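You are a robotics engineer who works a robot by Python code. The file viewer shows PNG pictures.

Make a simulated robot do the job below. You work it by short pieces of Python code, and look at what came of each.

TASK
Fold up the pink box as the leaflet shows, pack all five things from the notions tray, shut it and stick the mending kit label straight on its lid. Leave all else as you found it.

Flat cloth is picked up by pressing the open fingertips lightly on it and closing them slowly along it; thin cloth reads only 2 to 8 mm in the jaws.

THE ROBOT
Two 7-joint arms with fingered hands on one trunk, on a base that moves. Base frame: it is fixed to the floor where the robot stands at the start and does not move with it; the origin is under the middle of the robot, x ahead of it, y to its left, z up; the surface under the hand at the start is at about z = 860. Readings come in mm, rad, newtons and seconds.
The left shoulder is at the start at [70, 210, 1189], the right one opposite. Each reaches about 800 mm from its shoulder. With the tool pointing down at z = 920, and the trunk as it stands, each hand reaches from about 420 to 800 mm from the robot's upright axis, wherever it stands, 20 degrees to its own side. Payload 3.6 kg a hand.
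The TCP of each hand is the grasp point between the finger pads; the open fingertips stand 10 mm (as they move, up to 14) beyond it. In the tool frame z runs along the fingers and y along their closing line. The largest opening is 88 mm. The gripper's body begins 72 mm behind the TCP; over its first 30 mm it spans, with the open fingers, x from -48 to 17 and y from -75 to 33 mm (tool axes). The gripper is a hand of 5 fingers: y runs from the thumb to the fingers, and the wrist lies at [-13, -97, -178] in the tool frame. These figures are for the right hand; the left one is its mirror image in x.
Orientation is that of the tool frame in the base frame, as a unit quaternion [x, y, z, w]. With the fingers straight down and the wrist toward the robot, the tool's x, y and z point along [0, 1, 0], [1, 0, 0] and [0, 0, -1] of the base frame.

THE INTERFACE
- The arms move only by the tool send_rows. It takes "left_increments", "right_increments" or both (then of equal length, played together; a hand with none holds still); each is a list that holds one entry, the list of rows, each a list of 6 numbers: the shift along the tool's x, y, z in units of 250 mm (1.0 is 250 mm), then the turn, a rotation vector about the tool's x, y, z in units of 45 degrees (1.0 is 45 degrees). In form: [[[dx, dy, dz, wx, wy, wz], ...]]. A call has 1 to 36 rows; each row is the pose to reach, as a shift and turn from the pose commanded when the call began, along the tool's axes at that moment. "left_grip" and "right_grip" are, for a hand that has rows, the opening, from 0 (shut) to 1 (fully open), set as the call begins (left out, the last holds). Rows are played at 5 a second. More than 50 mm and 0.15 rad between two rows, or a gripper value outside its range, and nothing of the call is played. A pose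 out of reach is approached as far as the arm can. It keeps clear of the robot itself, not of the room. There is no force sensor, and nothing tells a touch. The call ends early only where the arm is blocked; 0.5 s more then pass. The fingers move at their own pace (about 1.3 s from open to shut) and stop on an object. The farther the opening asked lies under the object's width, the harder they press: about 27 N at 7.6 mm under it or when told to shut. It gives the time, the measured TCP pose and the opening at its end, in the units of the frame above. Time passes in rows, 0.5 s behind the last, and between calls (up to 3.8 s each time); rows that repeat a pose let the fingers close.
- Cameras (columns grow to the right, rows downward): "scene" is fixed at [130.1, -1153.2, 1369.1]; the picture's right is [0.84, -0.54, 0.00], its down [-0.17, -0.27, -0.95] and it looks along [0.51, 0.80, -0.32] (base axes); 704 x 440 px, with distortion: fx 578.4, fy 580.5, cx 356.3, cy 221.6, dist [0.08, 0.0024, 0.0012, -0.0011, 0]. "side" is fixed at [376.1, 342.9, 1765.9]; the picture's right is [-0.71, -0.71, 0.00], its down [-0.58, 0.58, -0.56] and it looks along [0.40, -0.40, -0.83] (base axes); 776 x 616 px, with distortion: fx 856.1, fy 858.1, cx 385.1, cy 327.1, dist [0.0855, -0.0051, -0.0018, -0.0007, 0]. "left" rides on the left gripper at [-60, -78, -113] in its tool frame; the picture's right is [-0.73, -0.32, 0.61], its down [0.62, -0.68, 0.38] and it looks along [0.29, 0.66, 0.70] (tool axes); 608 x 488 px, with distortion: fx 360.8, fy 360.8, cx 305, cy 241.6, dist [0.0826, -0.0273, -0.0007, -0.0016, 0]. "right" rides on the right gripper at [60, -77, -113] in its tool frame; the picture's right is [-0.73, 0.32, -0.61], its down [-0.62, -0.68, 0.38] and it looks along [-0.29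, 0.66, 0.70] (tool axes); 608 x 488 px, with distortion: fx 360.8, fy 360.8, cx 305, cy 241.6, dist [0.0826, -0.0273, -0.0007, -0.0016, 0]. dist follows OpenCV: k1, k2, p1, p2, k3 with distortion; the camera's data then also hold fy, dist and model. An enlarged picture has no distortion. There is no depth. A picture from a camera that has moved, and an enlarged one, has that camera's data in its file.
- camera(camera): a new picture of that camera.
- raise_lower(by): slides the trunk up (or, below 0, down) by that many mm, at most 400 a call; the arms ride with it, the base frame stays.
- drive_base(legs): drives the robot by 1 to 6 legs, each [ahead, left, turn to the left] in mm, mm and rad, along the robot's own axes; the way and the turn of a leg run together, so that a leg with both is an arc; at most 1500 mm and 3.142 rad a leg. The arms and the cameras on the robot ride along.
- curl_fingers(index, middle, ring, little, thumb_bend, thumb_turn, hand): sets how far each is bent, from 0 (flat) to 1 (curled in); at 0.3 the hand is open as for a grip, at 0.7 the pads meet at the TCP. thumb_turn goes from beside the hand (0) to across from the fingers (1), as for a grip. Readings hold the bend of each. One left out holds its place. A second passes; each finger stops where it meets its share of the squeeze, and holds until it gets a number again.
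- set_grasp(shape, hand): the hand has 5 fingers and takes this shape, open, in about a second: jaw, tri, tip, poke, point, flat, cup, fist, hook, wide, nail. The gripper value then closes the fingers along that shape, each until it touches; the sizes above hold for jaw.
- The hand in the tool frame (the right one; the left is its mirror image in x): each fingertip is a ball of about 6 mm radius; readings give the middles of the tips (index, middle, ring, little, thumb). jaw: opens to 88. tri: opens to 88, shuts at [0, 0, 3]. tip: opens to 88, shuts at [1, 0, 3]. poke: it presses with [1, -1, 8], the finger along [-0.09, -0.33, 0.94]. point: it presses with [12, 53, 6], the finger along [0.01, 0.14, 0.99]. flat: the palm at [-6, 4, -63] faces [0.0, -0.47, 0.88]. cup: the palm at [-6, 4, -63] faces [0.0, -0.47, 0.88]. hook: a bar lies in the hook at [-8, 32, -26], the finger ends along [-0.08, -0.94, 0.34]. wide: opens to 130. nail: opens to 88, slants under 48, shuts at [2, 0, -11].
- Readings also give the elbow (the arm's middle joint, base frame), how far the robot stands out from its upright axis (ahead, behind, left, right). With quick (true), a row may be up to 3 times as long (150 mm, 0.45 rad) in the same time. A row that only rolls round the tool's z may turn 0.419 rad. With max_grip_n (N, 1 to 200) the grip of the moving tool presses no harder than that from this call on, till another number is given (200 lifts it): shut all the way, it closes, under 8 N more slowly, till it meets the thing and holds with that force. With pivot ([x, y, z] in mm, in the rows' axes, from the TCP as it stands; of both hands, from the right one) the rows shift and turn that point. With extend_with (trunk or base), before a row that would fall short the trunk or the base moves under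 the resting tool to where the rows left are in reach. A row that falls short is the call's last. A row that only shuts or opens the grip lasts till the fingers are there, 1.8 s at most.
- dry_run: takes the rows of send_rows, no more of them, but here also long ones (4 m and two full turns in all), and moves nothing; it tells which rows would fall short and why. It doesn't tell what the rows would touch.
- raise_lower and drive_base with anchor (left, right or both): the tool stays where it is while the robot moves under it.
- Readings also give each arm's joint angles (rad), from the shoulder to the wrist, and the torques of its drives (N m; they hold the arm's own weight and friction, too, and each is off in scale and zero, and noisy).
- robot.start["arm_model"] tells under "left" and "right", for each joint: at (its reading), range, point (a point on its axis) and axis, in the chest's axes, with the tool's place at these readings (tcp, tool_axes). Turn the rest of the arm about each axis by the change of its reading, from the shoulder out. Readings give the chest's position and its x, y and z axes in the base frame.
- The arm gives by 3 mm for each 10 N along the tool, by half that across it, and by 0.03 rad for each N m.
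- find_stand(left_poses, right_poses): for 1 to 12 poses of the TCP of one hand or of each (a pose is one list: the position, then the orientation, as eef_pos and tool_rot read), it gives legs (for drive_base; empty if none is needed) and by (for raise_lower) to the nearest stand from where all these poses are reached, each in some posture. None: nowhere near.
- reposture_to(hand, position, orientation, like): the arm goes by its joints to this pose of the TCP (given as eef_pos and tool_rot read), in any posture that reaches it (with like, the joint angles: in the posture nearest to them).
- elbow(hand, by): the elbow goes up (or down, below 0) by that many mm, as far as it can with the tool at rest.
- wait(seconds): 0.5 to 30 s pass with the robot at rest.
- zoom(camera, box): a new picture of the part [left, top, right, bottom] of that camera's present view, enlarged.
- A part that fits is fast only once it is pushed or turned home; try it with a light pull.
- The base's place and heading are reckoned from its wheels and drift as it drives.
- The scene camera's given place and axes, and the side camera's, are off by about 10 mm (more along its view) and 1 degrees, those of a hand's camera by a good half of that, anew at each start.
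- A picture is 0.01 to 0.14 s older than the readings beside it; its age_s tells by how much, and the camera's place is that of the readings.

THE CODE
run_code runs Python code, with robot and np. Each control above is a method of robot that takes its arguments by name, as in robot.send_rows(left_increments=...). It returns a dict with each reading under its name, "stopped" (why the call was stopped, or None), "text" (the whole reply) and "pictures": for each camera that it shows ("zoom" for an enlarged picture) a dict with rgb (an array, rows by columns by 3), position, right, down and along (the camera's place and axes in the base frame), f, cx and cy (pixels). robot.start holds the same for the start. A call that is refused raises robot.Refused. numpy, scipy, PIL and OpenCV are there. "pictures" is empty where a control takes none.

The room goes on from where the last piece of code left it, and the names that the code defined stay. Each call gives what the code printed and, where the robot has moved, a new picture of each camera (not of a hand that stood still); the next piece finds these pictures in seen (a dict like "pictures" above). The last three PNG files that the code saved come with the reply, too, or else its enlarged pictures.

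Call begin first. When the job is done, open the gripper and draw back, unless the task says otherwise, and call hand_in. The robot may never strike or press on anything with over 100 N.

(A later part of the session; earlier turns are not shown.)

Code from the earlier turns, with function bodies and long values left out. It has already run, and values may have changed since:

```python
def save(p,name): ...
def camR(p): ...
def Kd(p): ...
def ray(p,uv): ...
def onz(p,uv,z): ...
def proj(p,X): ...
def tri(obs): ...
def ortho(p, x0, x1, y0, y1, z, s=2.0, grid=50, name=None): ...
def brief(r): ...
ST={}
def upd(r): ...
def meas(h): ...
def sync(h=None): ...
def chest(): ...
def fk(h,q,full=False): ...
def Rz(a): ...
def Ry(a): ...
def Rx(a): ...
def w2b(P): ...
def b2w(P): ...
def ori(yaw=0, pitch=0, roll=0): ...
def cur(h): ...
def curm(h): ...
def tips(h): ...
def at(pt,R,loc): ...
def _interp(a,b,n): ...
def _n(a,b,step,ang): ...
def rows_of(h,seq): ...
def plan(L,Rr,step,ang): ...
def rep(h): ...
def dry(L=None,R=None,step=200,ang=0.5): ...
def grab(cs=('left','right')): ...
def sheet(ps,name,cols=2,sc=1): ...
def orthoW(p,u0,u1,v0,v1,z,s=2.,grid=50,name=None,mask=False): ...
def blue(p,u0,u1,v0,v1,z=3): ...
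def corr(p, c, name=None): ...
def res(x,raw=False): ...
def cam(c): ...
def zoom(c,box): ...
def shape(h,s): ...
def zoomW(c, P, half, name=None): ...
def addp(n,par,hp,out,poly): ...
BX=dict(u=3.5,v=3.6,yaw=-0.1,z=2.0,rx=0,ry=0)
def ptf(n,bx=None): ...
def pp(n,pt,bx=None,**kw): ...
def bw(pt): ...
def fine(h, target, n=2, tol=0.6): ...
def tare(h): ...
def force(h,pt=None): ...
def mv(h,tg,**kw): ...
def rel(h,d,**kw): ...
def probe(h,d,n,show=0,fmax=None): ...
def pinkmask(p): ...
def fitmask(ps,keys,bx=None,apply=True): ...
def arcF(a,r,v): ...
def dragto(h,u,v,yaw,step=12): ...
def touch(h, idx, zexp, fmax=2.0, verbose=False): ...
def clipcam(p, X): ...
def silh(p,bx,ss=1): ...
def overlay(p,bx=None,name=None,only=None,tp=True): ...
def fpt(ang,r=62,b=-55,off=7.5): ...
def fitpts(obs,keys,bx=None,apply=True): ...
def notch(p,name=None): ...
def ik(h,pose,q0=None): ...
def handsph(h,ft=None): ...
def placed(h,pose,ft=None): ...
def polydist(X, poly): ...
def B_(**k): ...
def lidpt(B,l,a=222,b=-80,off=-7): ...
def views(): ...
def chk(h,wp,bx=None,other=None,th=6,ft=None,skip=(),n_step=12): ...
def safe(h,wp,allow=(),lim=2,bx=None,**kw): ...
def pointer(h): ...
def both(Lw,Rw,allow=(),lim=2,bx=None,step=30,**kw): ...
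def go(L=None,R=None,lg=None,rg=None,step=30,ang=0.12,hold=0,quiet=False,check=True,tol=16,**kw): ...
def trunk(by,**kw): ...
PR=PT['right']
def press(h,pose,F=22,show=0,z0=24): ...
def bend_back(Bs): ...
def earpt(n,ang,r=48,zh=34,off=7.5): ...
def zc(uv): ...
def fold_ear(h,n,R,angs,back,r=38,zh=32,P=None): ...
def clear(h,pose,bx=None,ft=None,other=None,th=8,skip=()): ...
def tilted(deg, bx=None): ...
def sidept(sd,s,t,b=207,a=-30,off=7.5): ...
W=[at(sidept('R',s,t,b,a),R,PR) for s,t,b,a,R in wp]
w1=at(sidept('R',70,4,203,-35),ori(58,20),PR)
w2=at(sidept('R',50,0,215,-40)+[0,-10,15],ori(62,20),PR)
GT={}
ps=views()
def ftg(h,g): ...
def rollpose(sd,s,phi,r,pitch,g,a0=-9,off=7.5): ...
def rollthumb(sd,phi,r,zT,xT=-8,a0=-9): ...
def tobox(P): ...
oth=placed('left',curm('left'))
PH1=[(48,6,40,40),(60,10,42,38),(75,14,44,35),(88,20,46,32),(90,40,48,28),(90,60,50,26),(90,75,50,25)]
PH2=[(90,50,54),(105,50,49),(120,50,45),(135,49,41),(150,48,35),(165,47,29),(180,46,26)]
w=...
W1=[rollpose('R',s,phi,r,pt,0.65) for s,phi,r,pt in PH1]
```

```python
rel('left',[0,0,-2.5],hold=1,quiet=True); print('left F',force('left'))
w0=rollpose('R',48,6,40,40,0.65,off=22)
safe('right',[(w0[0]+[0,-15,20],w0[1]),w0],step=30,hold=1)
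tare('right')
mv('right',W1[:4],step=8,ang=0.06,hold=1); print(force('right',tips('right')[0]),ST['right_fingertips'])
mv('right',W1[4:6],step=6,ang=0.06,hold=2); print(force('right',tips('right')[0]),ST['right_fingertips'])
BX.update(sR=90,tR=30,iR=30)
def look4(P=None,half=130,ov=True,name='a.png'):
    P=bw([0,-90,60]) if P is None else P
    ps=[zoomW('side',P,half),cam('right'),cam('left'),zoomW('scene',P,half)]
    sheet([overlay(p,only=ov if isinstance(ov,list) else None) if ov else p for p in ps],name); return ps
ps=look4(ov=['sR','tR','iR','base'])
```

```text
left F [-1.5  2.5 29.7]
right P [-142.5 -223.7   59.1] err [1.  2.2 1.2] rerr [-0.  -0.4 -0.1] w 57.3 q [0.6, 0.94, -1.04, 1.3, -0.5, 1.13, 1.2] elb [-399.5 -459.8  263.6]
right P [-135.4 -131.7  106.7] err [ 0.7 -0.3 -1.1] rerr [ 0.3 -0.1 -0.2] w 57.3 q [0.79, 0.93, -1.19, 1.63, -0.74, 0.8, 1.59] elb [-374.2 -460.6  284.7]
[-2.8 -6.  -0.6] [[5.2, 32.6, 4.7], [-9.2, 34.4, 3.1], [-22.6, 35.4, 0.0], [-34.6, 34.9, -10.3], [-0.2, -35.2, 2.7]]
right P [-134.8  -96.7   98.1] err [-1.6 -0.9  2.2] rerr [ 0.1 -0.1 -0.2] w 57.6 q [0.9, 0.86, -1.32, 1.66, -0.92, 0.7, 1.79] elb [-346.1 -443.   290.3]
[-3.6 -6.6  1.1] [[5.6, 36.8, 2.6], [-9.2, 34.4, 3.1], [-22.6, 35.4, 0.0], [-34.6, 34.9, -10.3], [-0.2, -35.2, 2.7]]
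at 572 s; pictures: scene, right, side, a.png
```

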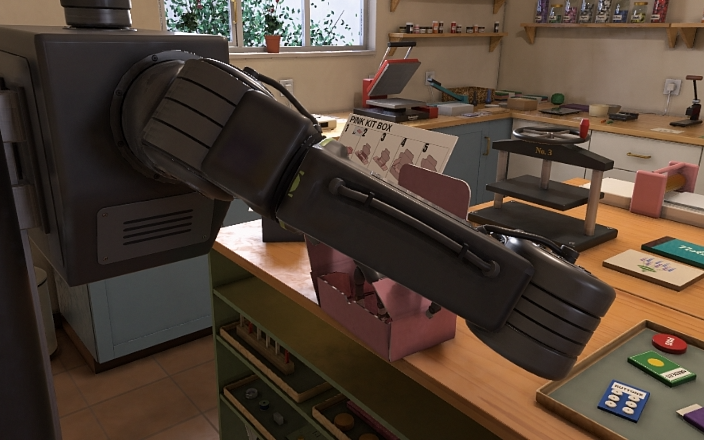

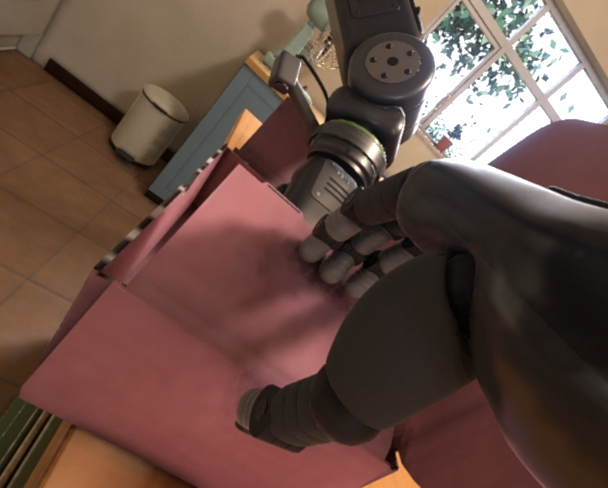

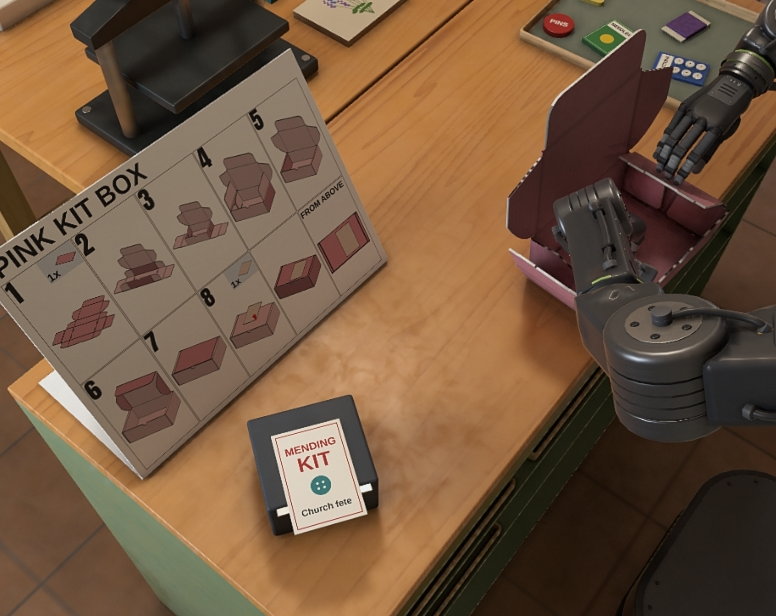

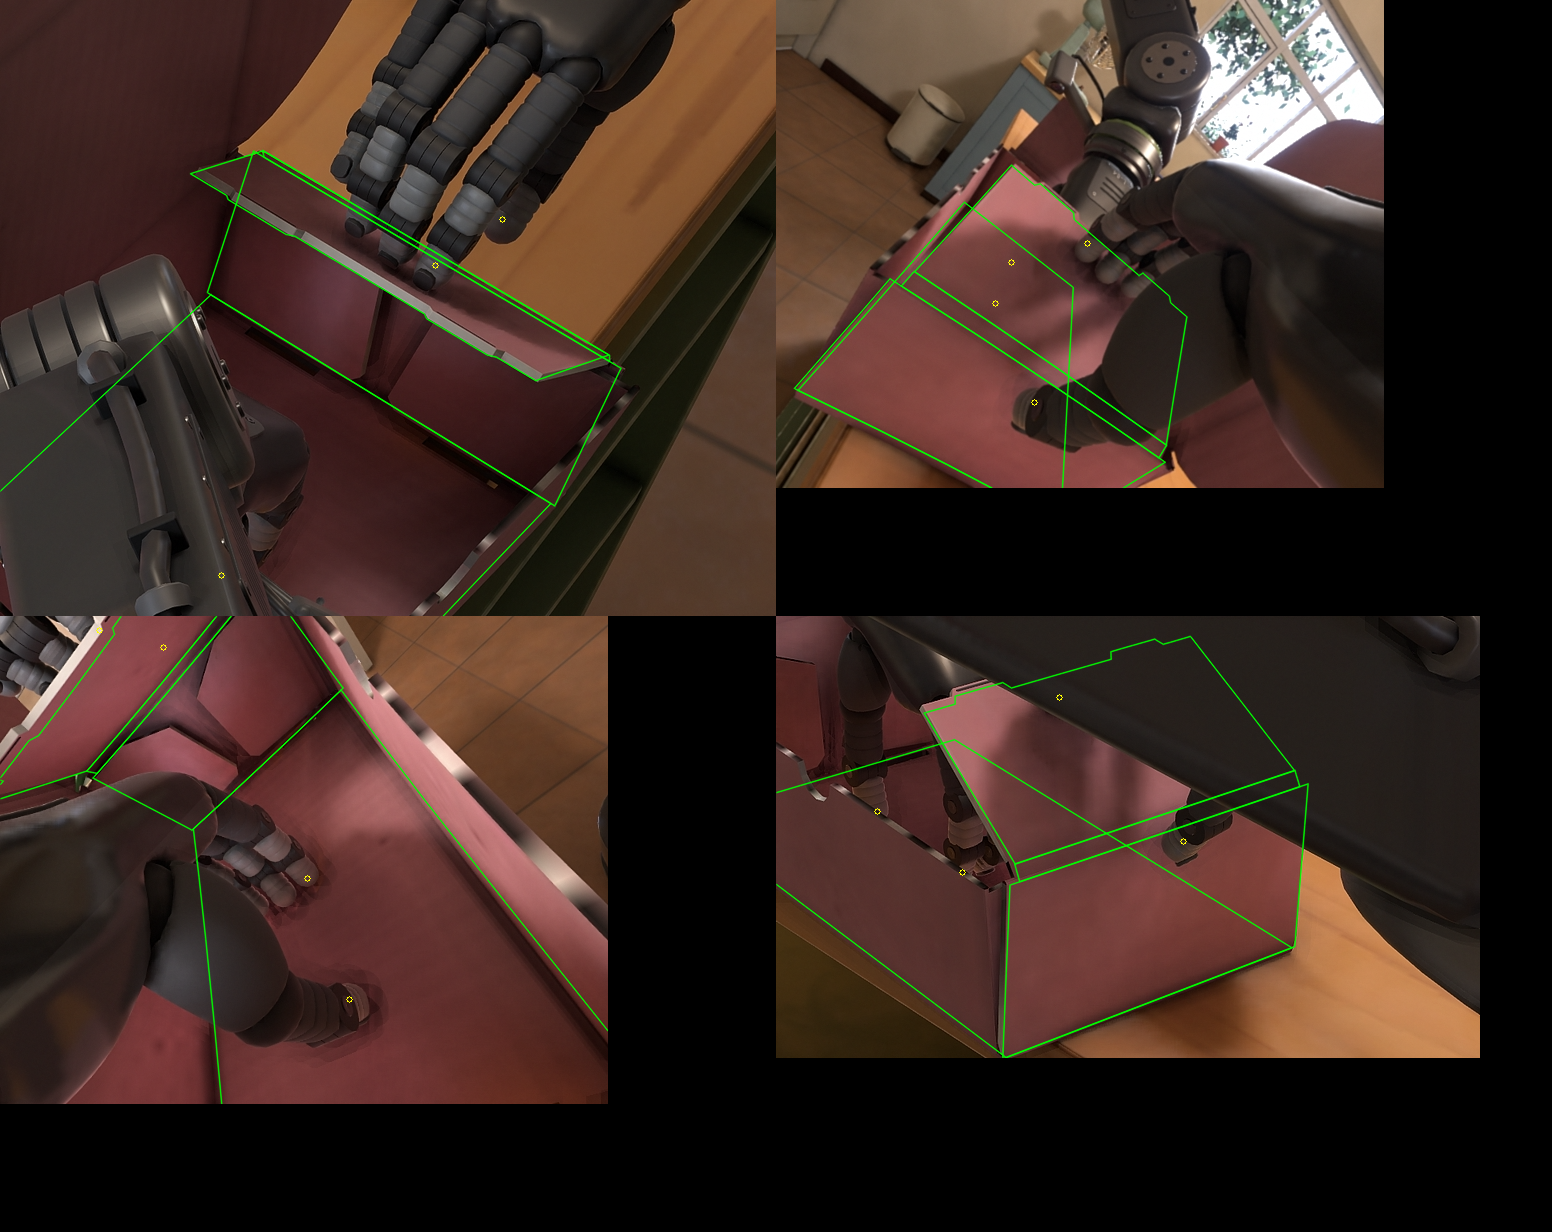

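```python
mv('right',W1[6],step=6,ang=0.06,quiet=True)
for x in PH2[:4]:
    w,g,pt=rollthumb('R',*x)
    kw={} if x[0]==90 else dict(rg=g)
    mv('right',w,step=5,ang=0.05,hold=1,quiet=True,**kw)
    print(x,round(g,2),force('right'),ST['right_grip_width'],tobox(tips('right')[[0,4]]).tolist())
BX.update(sR=90,tR=67.5,iR=67.5)
ps=look4(ov=['sR','tR','iR'])
```

```text
(90, 50, 54) 0.64 [-3.7 -7.7  2.5] 56.6 [[-14.476383105810227, -54.52232200539847, 83.45910978658338], [-9.038562009776612, -116.97602964259355, 53.64527903481159]]
(105, 50, 49) 0.61 [-3.9 -7.7  2.1] 53.8 [[-14.597665246443908, -52.08441670007689, 69.55296815258576], [-8.838712964049673, -115.4880737090717, 49.79415375255536]]
(120, 50, 45) 0.56 [-4.7 -8.5  4.4] 45.0 [[-12.471533563046354, -59.53781528608949, 56.16046442357858], [-7.2623064185511, -115.91156935102639, 46.30126541031876]]
(135, 49, 41) 0.47 [-4.5 -9.1  5.4] 37.8 [[-15.00891278668316, -64.19641862282307, 44.84952685239019], [-9.485942989459918, -115.4418186404297, 41.676865248241185]]
at 579 s; pictures: scene, right, side, a.png
```

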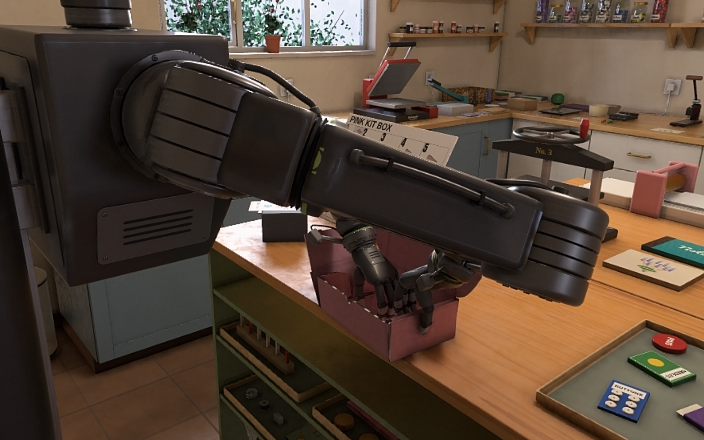

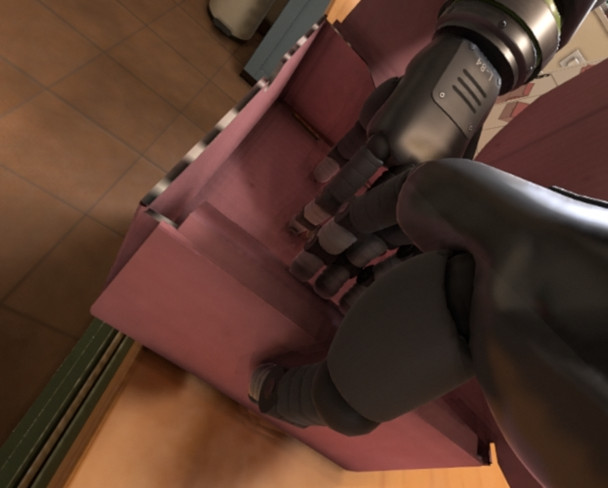

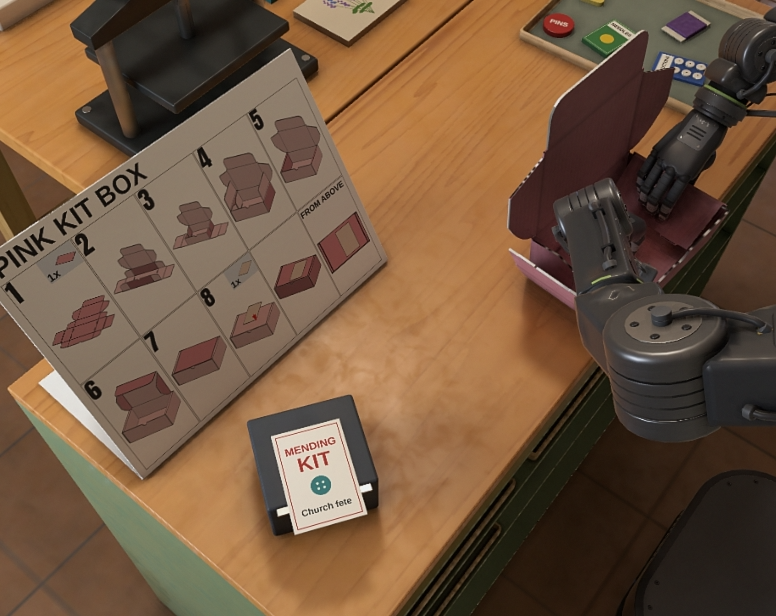

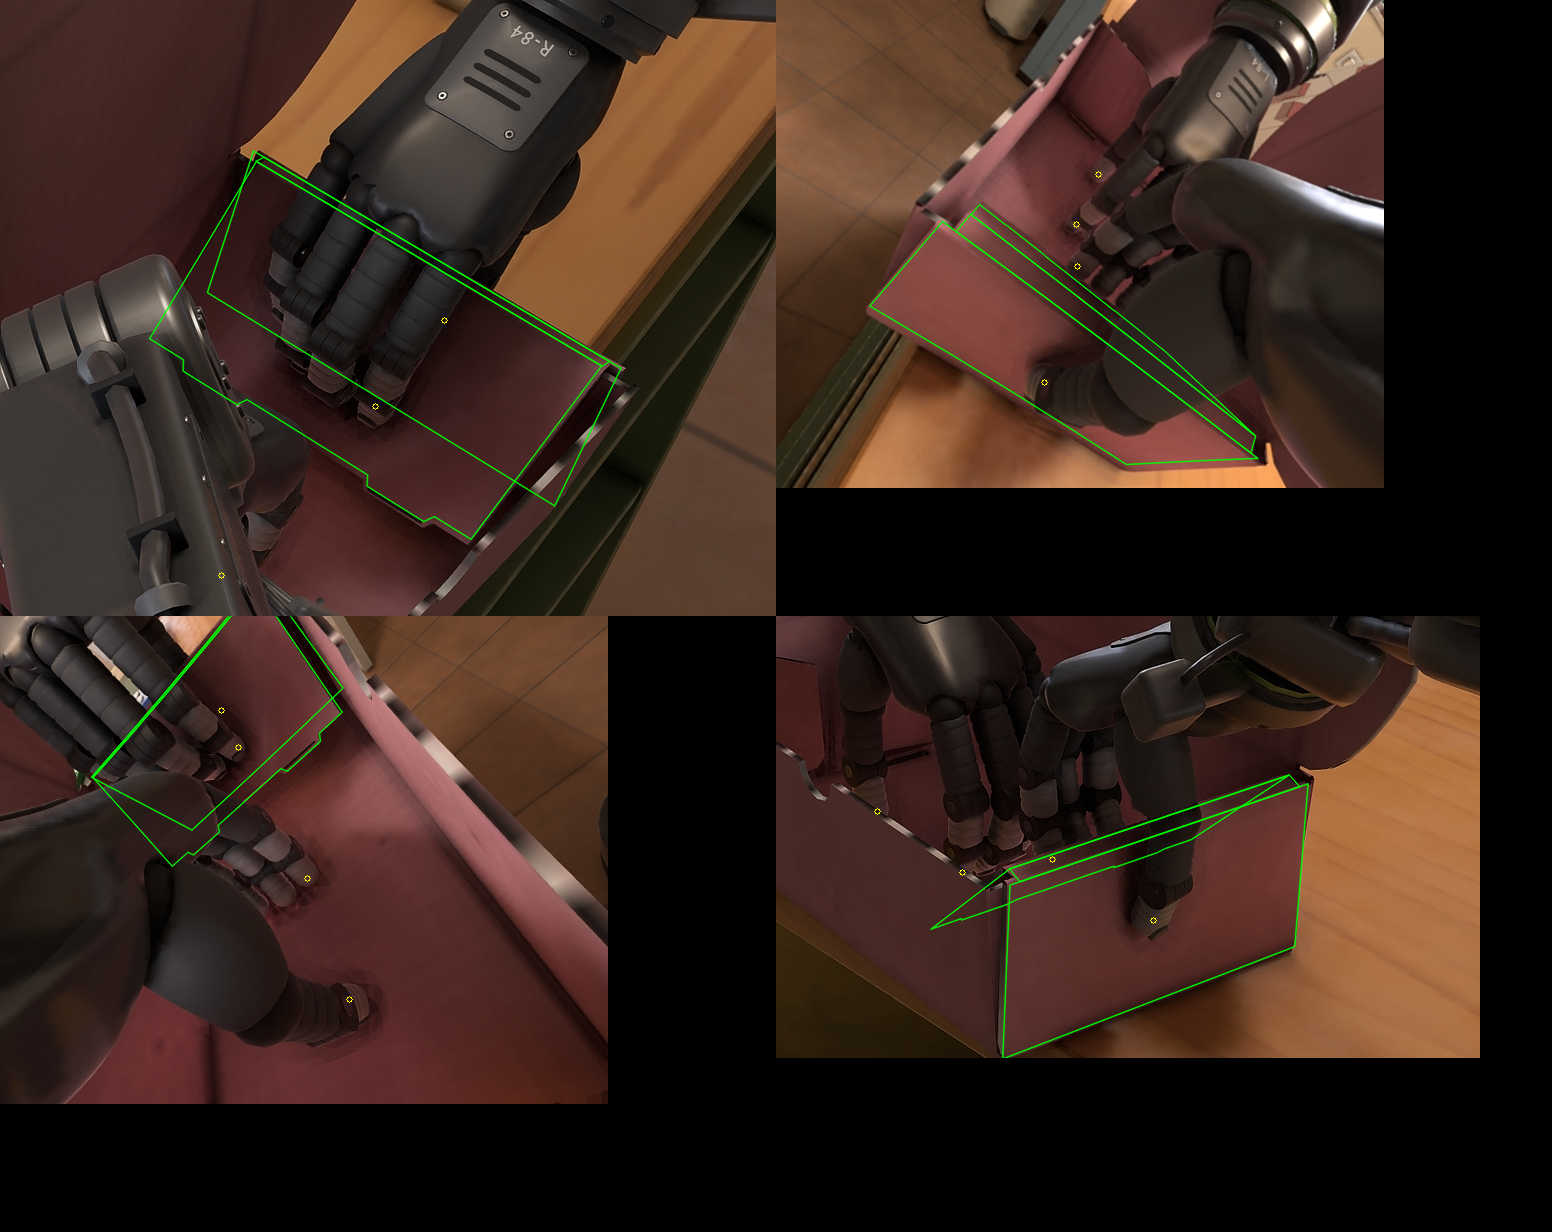

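```python
np.set_printoptions(precision=1,suppress=True)
for x in [(148,48,36),(158,48,31),(168,47,28),(175,46,26)]:
    w,g,pt=rollthumb('R',*x)
    mv('right',w,step=4,ang=0.05,hold=2,quiet=True,rg=g)
    print(x,round(g,2),round(88*g,1),force('right'),ST['right_grip_width'],tobox(tips('right')[[0,1,2,4]]).round(1).tolist())
BX.update(sR=90,tR=87,iR=87)
ps=look4(ov=False,P=bw([0,-100,40]),half=110)
```

```text
(148, 48, 36) 0.38 33.4 [-5.4 -9.4  5.3] 29.2 [[-14.7, -72.8, 37.0], [-1.2, -71.9, 37.5], [13.1, -71.9, 39.7], [-10.1, -113.8, 37.1]]
(158, 48, 31) 0.3 26.6 [-4.9 -9.   4.6] 28.0 [[-15.3, -78.1, 31.4], [-1.5, -77.1, 31.7], [12.4, -75.9, 35.1], [-11.1, -115.3, 32.3]]
(168, 47, 28) 0.21 18.9 [-5.6 -9.6  4.7] 19.1 [[-14.7, -85.4, 29.3], [-1.2, -84.8, 28.4], [12.5, -84.6, 32.3], [-10.1, -114.4, 29.7]]
(175, 46, 26) 0.15 13.3 [ -5.3 -12.4   3.4] 13.2 [[-13.4, -95.2, 28.1], [0.2, -94.6, 29.1], [14.0, -92.7, 31.1], [-7.6, -113.4, 28.7]]
at 584 s; pictures: scene, right, side, a.png
```

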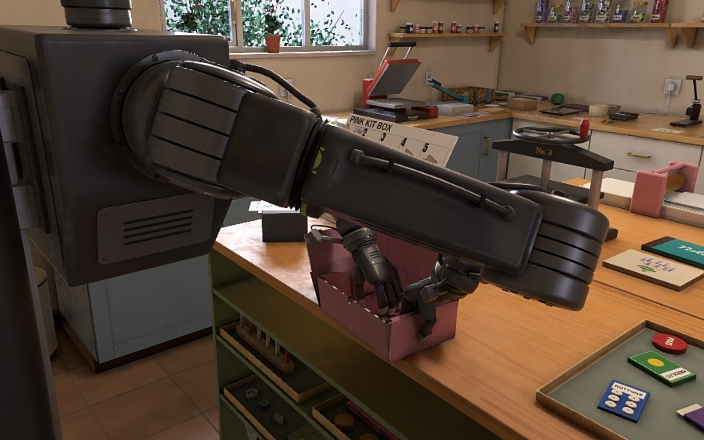

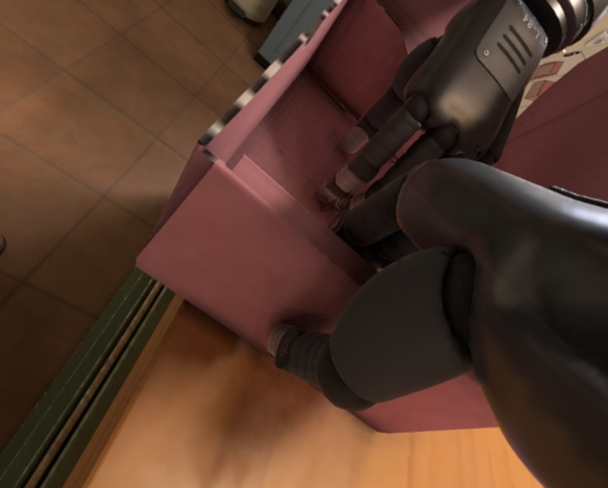

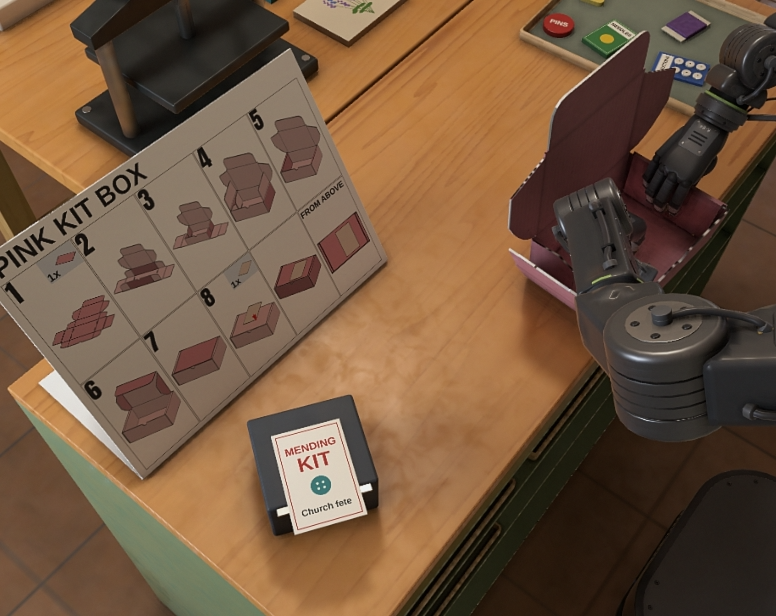

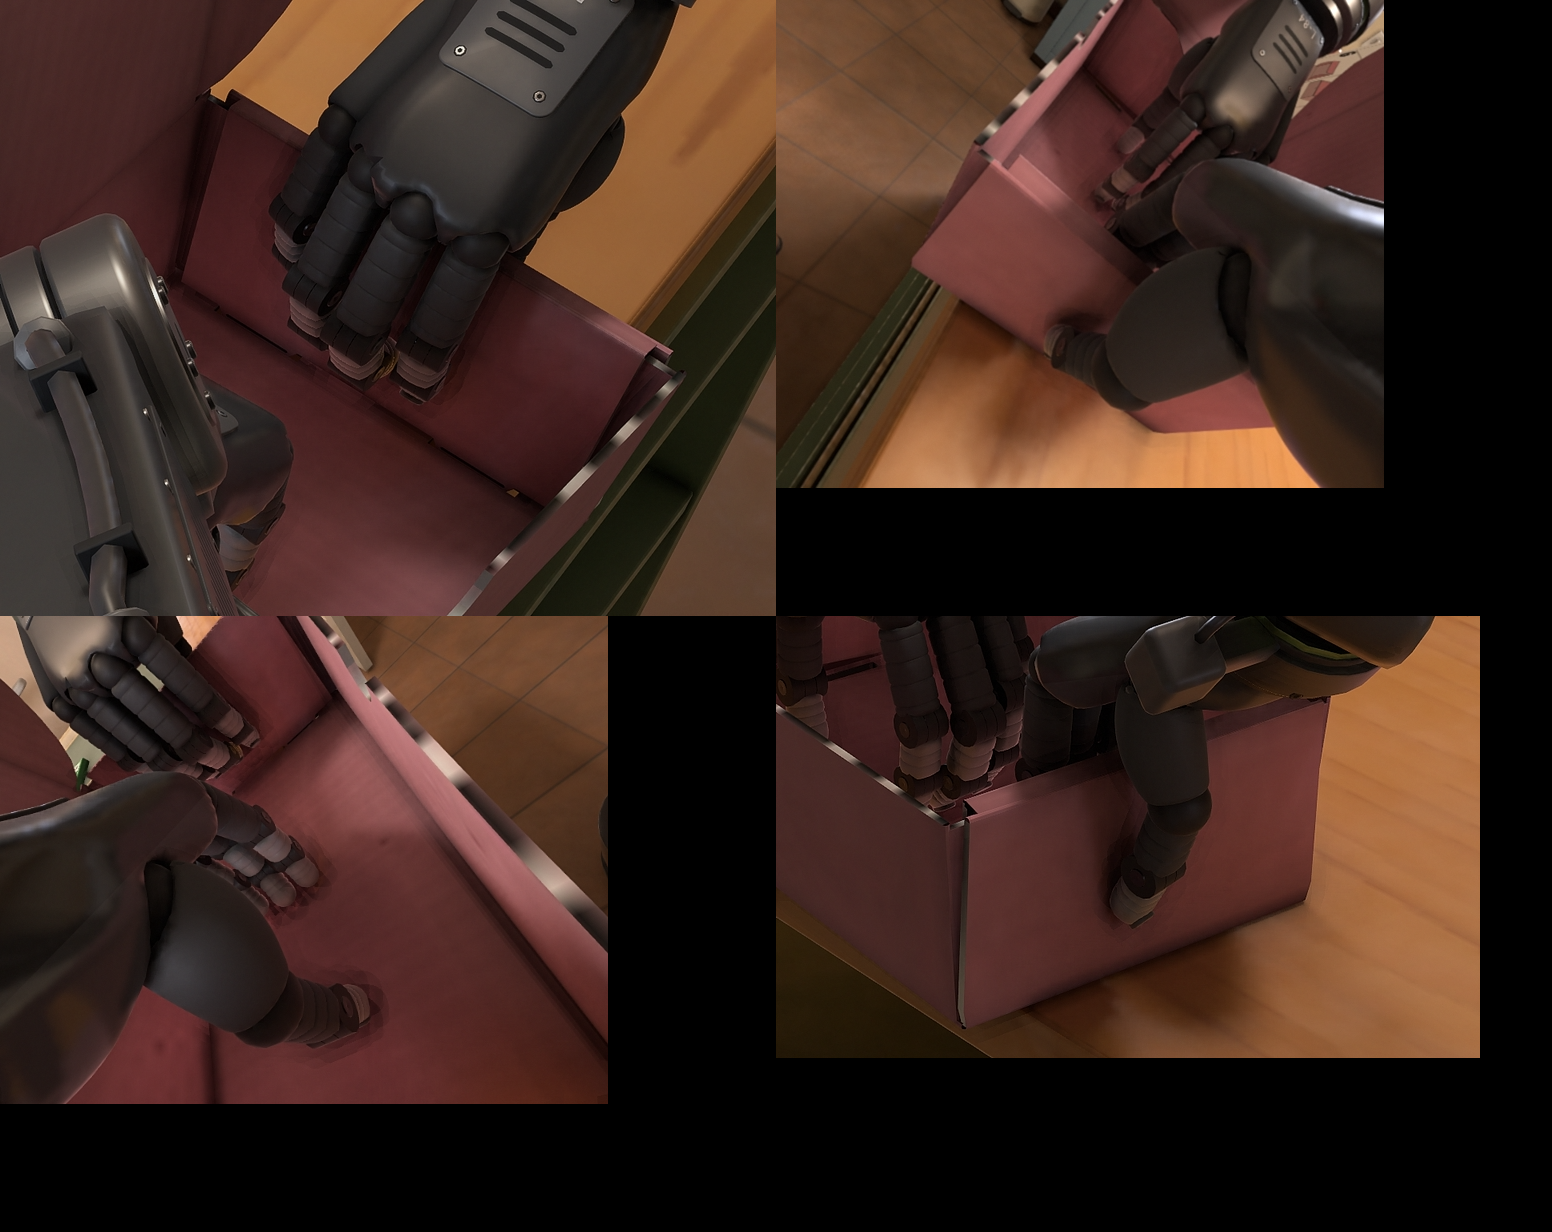

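```python
def slotviews(sd,name='a.png'):
    sg=1 if sd=='L' else -1
    ps=[zoomW('side',bw([-36,sg*102,4]),45),zoomW('side',bw([36,sg*102,4]),45),zoomW('left' if sd=='R' else 'right',bw([-36,sg*102,4]),45),zoomW('scene',bw([-66,sg*104,66]),50)]
    sheet(ps,name); return ps
_=slotviews('R','b.png')
w,g,pt=rollthumb('R',180,46,26)
mv('right',w,step=4,ang=0.05,hold=3,quiet=True,rg=0.02)
print(force('right'),ST['right_grip_width'],tobox(tips('right')[[0,1,2,4]]).round(1).tolist())
rel('right',[0,0,-2.5],hold=2,quiet=True)
print(force('right'),ST['right_grip_width'],tobox(tips('right')[[0,1,2,4]]).round(1).tolist())
_=slotviews('R')
```

```text
[-4.4 -9.3  1.5] 9.1 [[-13.4, -97.9, 26.9], [-0.4, -96.7, 26.6], [13.3, -96.9, 29.1], [-9.9, -113.8, 27.3]]
[ -5.8 -11.5   6.8] 9.1 [[-13.4, -97.7, 26.5], [-0.5, -96.4, 26.2], [13.2, -96.5, 28.7], [-9.8, -113.6, 26.9]]
at 587 s; pictures: scene, right, side, b.png, a.png
```

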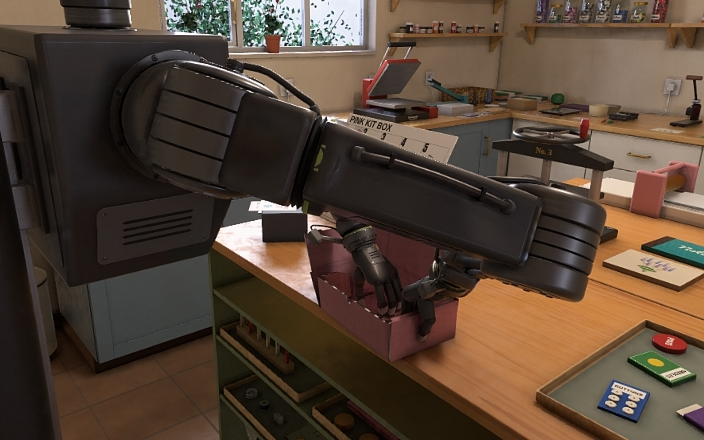

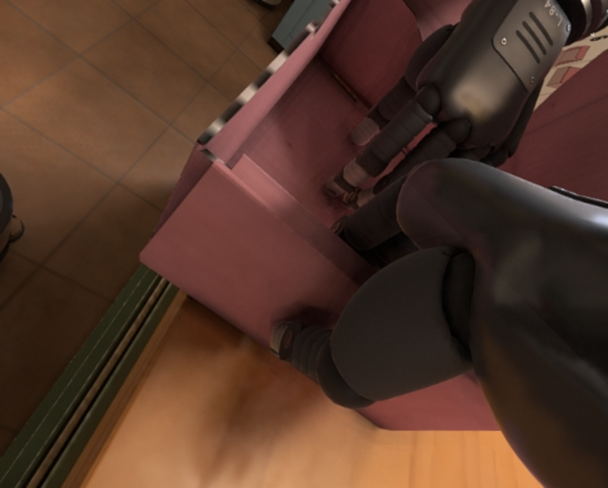

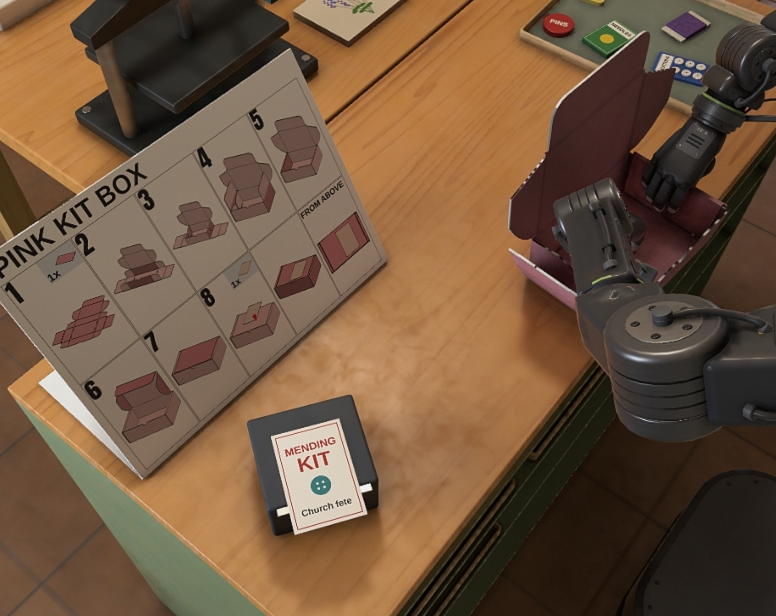

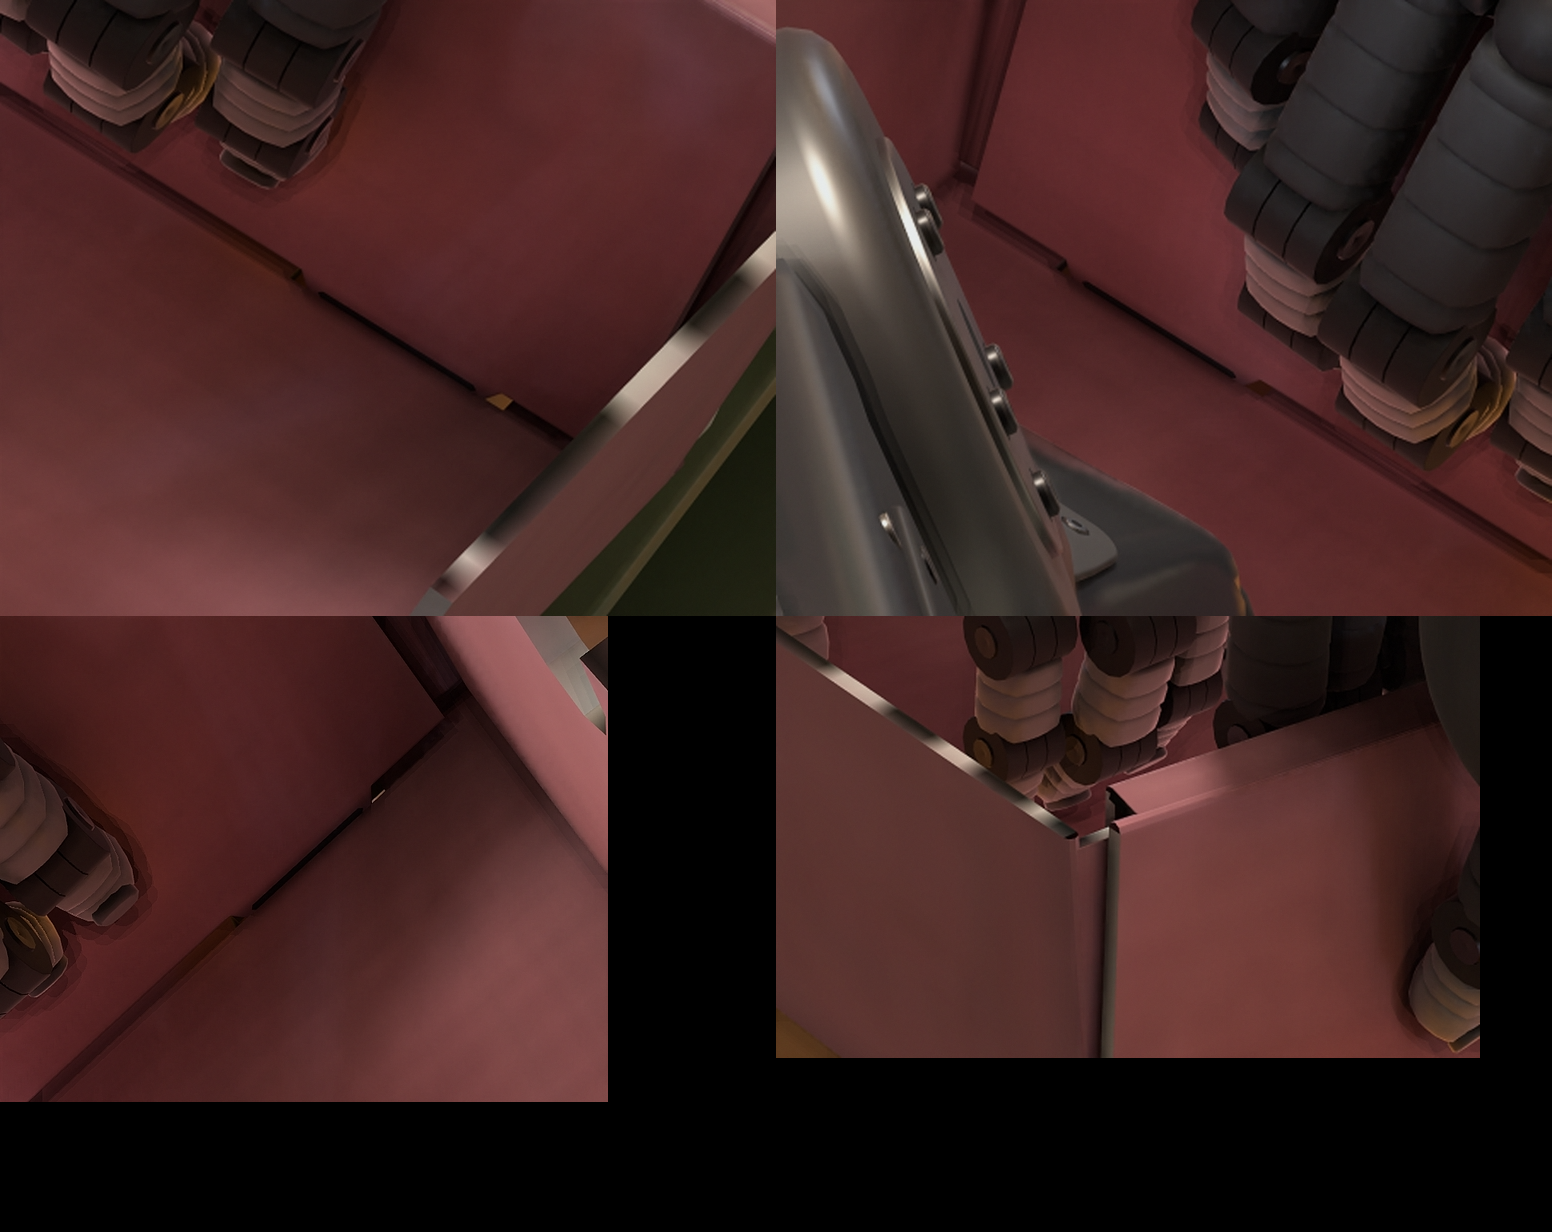

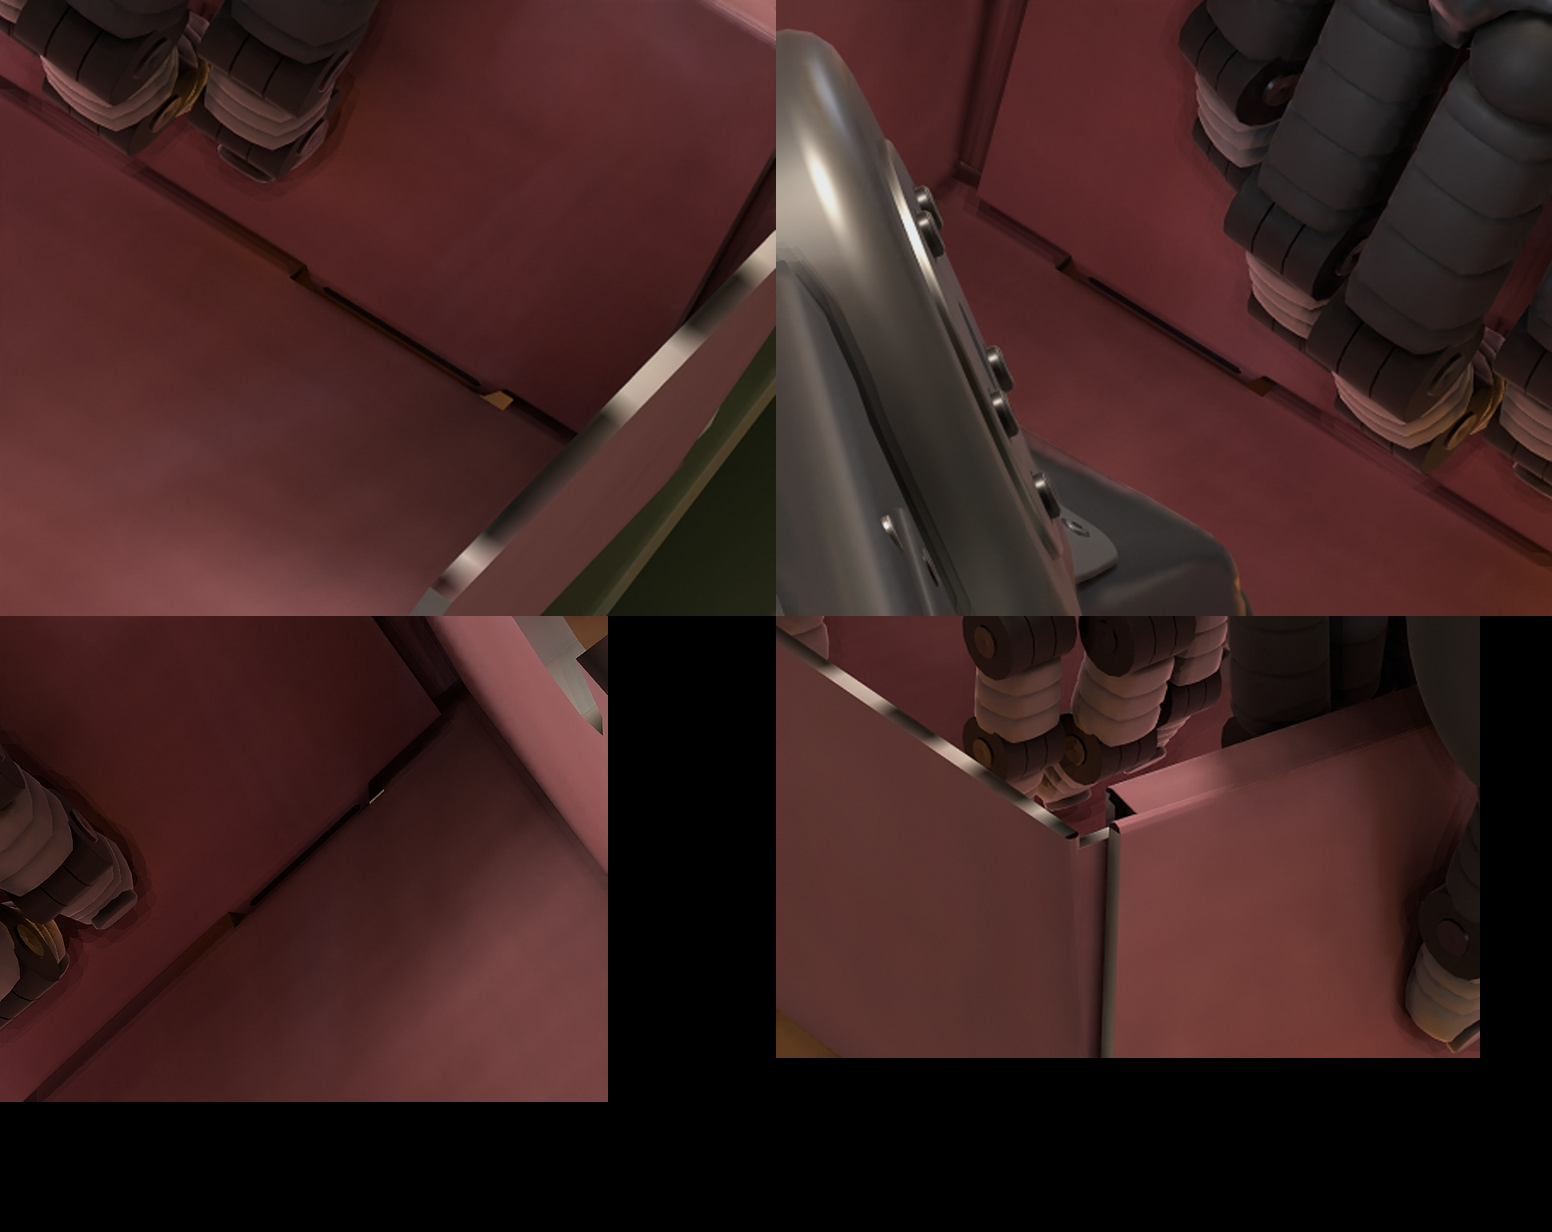

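```python
for k in range(4):
    rel('right',[0,0,-2.5],hold=1,quiet=True,**({'rg':0.0} if k==0 and False else {}))
    print(cur('right')[0][2],force('right'),ST['right_grip_width'],tobox(tips('right')[[0,1,2,4]]).round(1).tolist())
_=slotviews('R')
```

```text
23.74921123618958 [ -6.9 -13.6  12.2] 9.2 [[-14.8, -98.1, 24.5], [-1.3, -96.3, 24.9], [11.9, -97.5, 27.6], [-10.6, -113.4, 25.6]]
21.24921123618958 [ -7.9 -14.5  19. ] 9.2 [[-14.1, -97.3, 25.1], [-1.0, -96.3, 25.9], [12.5, -96.8, 28.2], [-10.0, -112.7, 26.2]]
18.74921123618958 [ -7.8 -11.6  21.1] 9.2 [[-14.1, -97.4, 24.8], [-1.0, -96.4, 25.6], [12.6, -96.9, 28.0], [-9.9, -112.8, 25.8]]
16.24921123618958 [ -9.8 -13.8  25.8] 9.6 [[-13.0, -97.4, 24.2], [0.1, -96.4, 25.0], [13.7, -96.8, 27.4], [-8.8, -112.8, 25.2]]
at 589 s; pictures: scene, side, a.png
```

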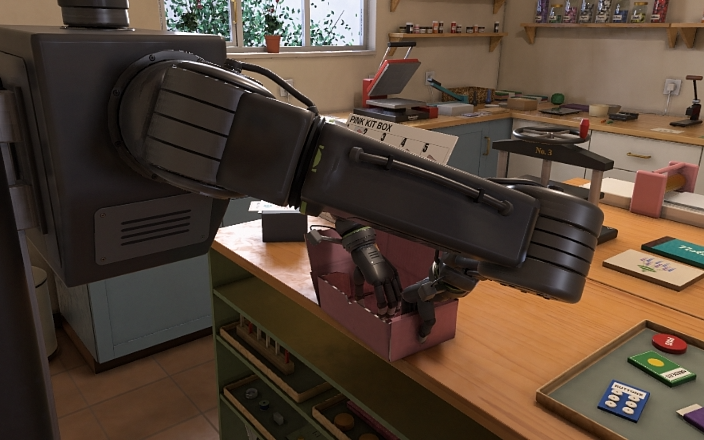

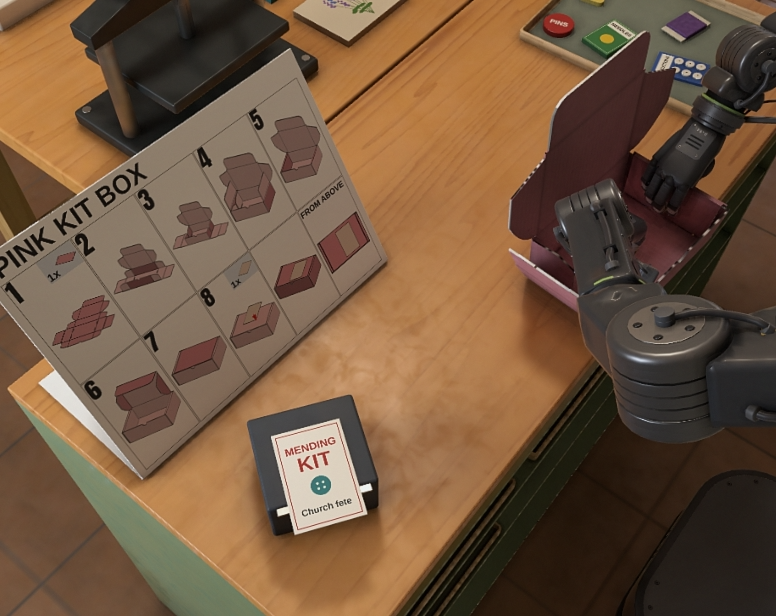

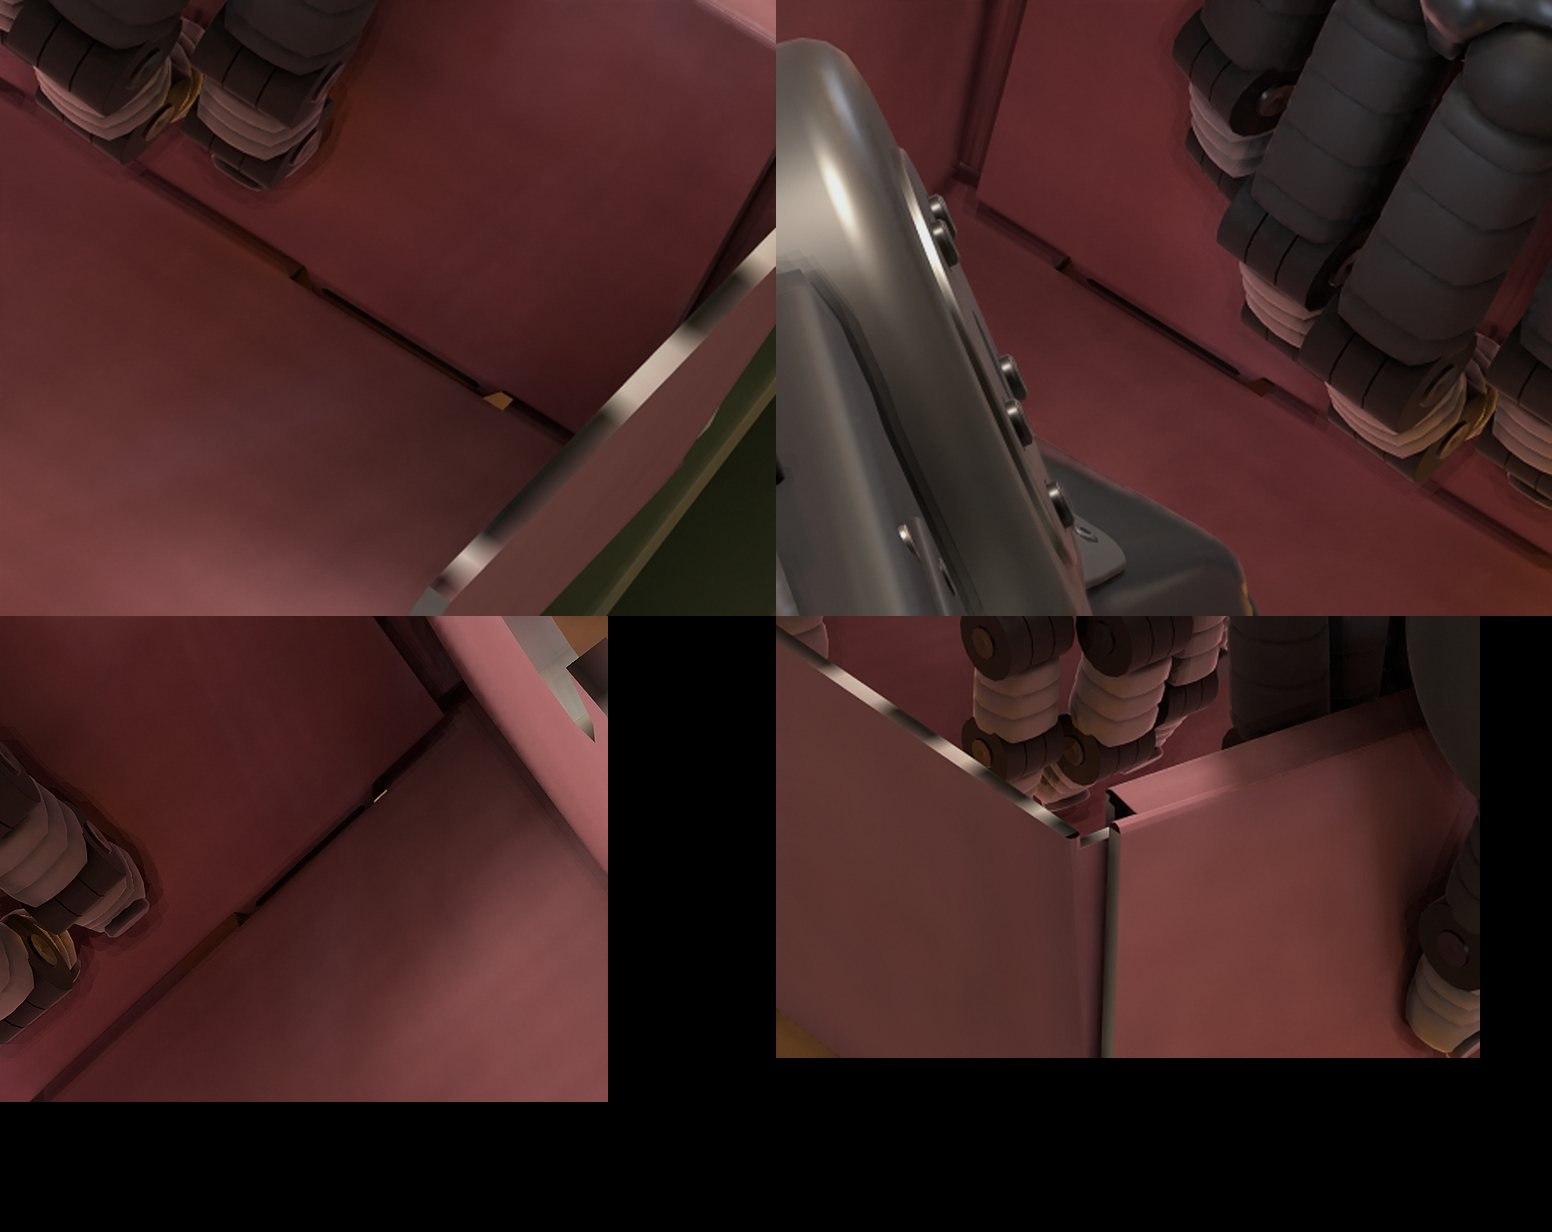

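```python
rel('right',[0,0,9],hold=1,quiet=True)
mv('right',cur('right'),rg=0.25,hold=4,quiet=True)
print(force('right'),ST['right_grip_width'],tobox(tips('right')[[0,1,2,4]]).round(1).tolist())
_=slotviews('R')
```

```text
[-4.8 -7.2  1.1] 22.7 [[-13.8, -88.0, 19.8], [0.8, -88.4, 20.0], [13.8, -88.1, 24.2], [-9.3, -123.4, 22.8]]
at 591 s; pictures: scene, right, side, a.png
```

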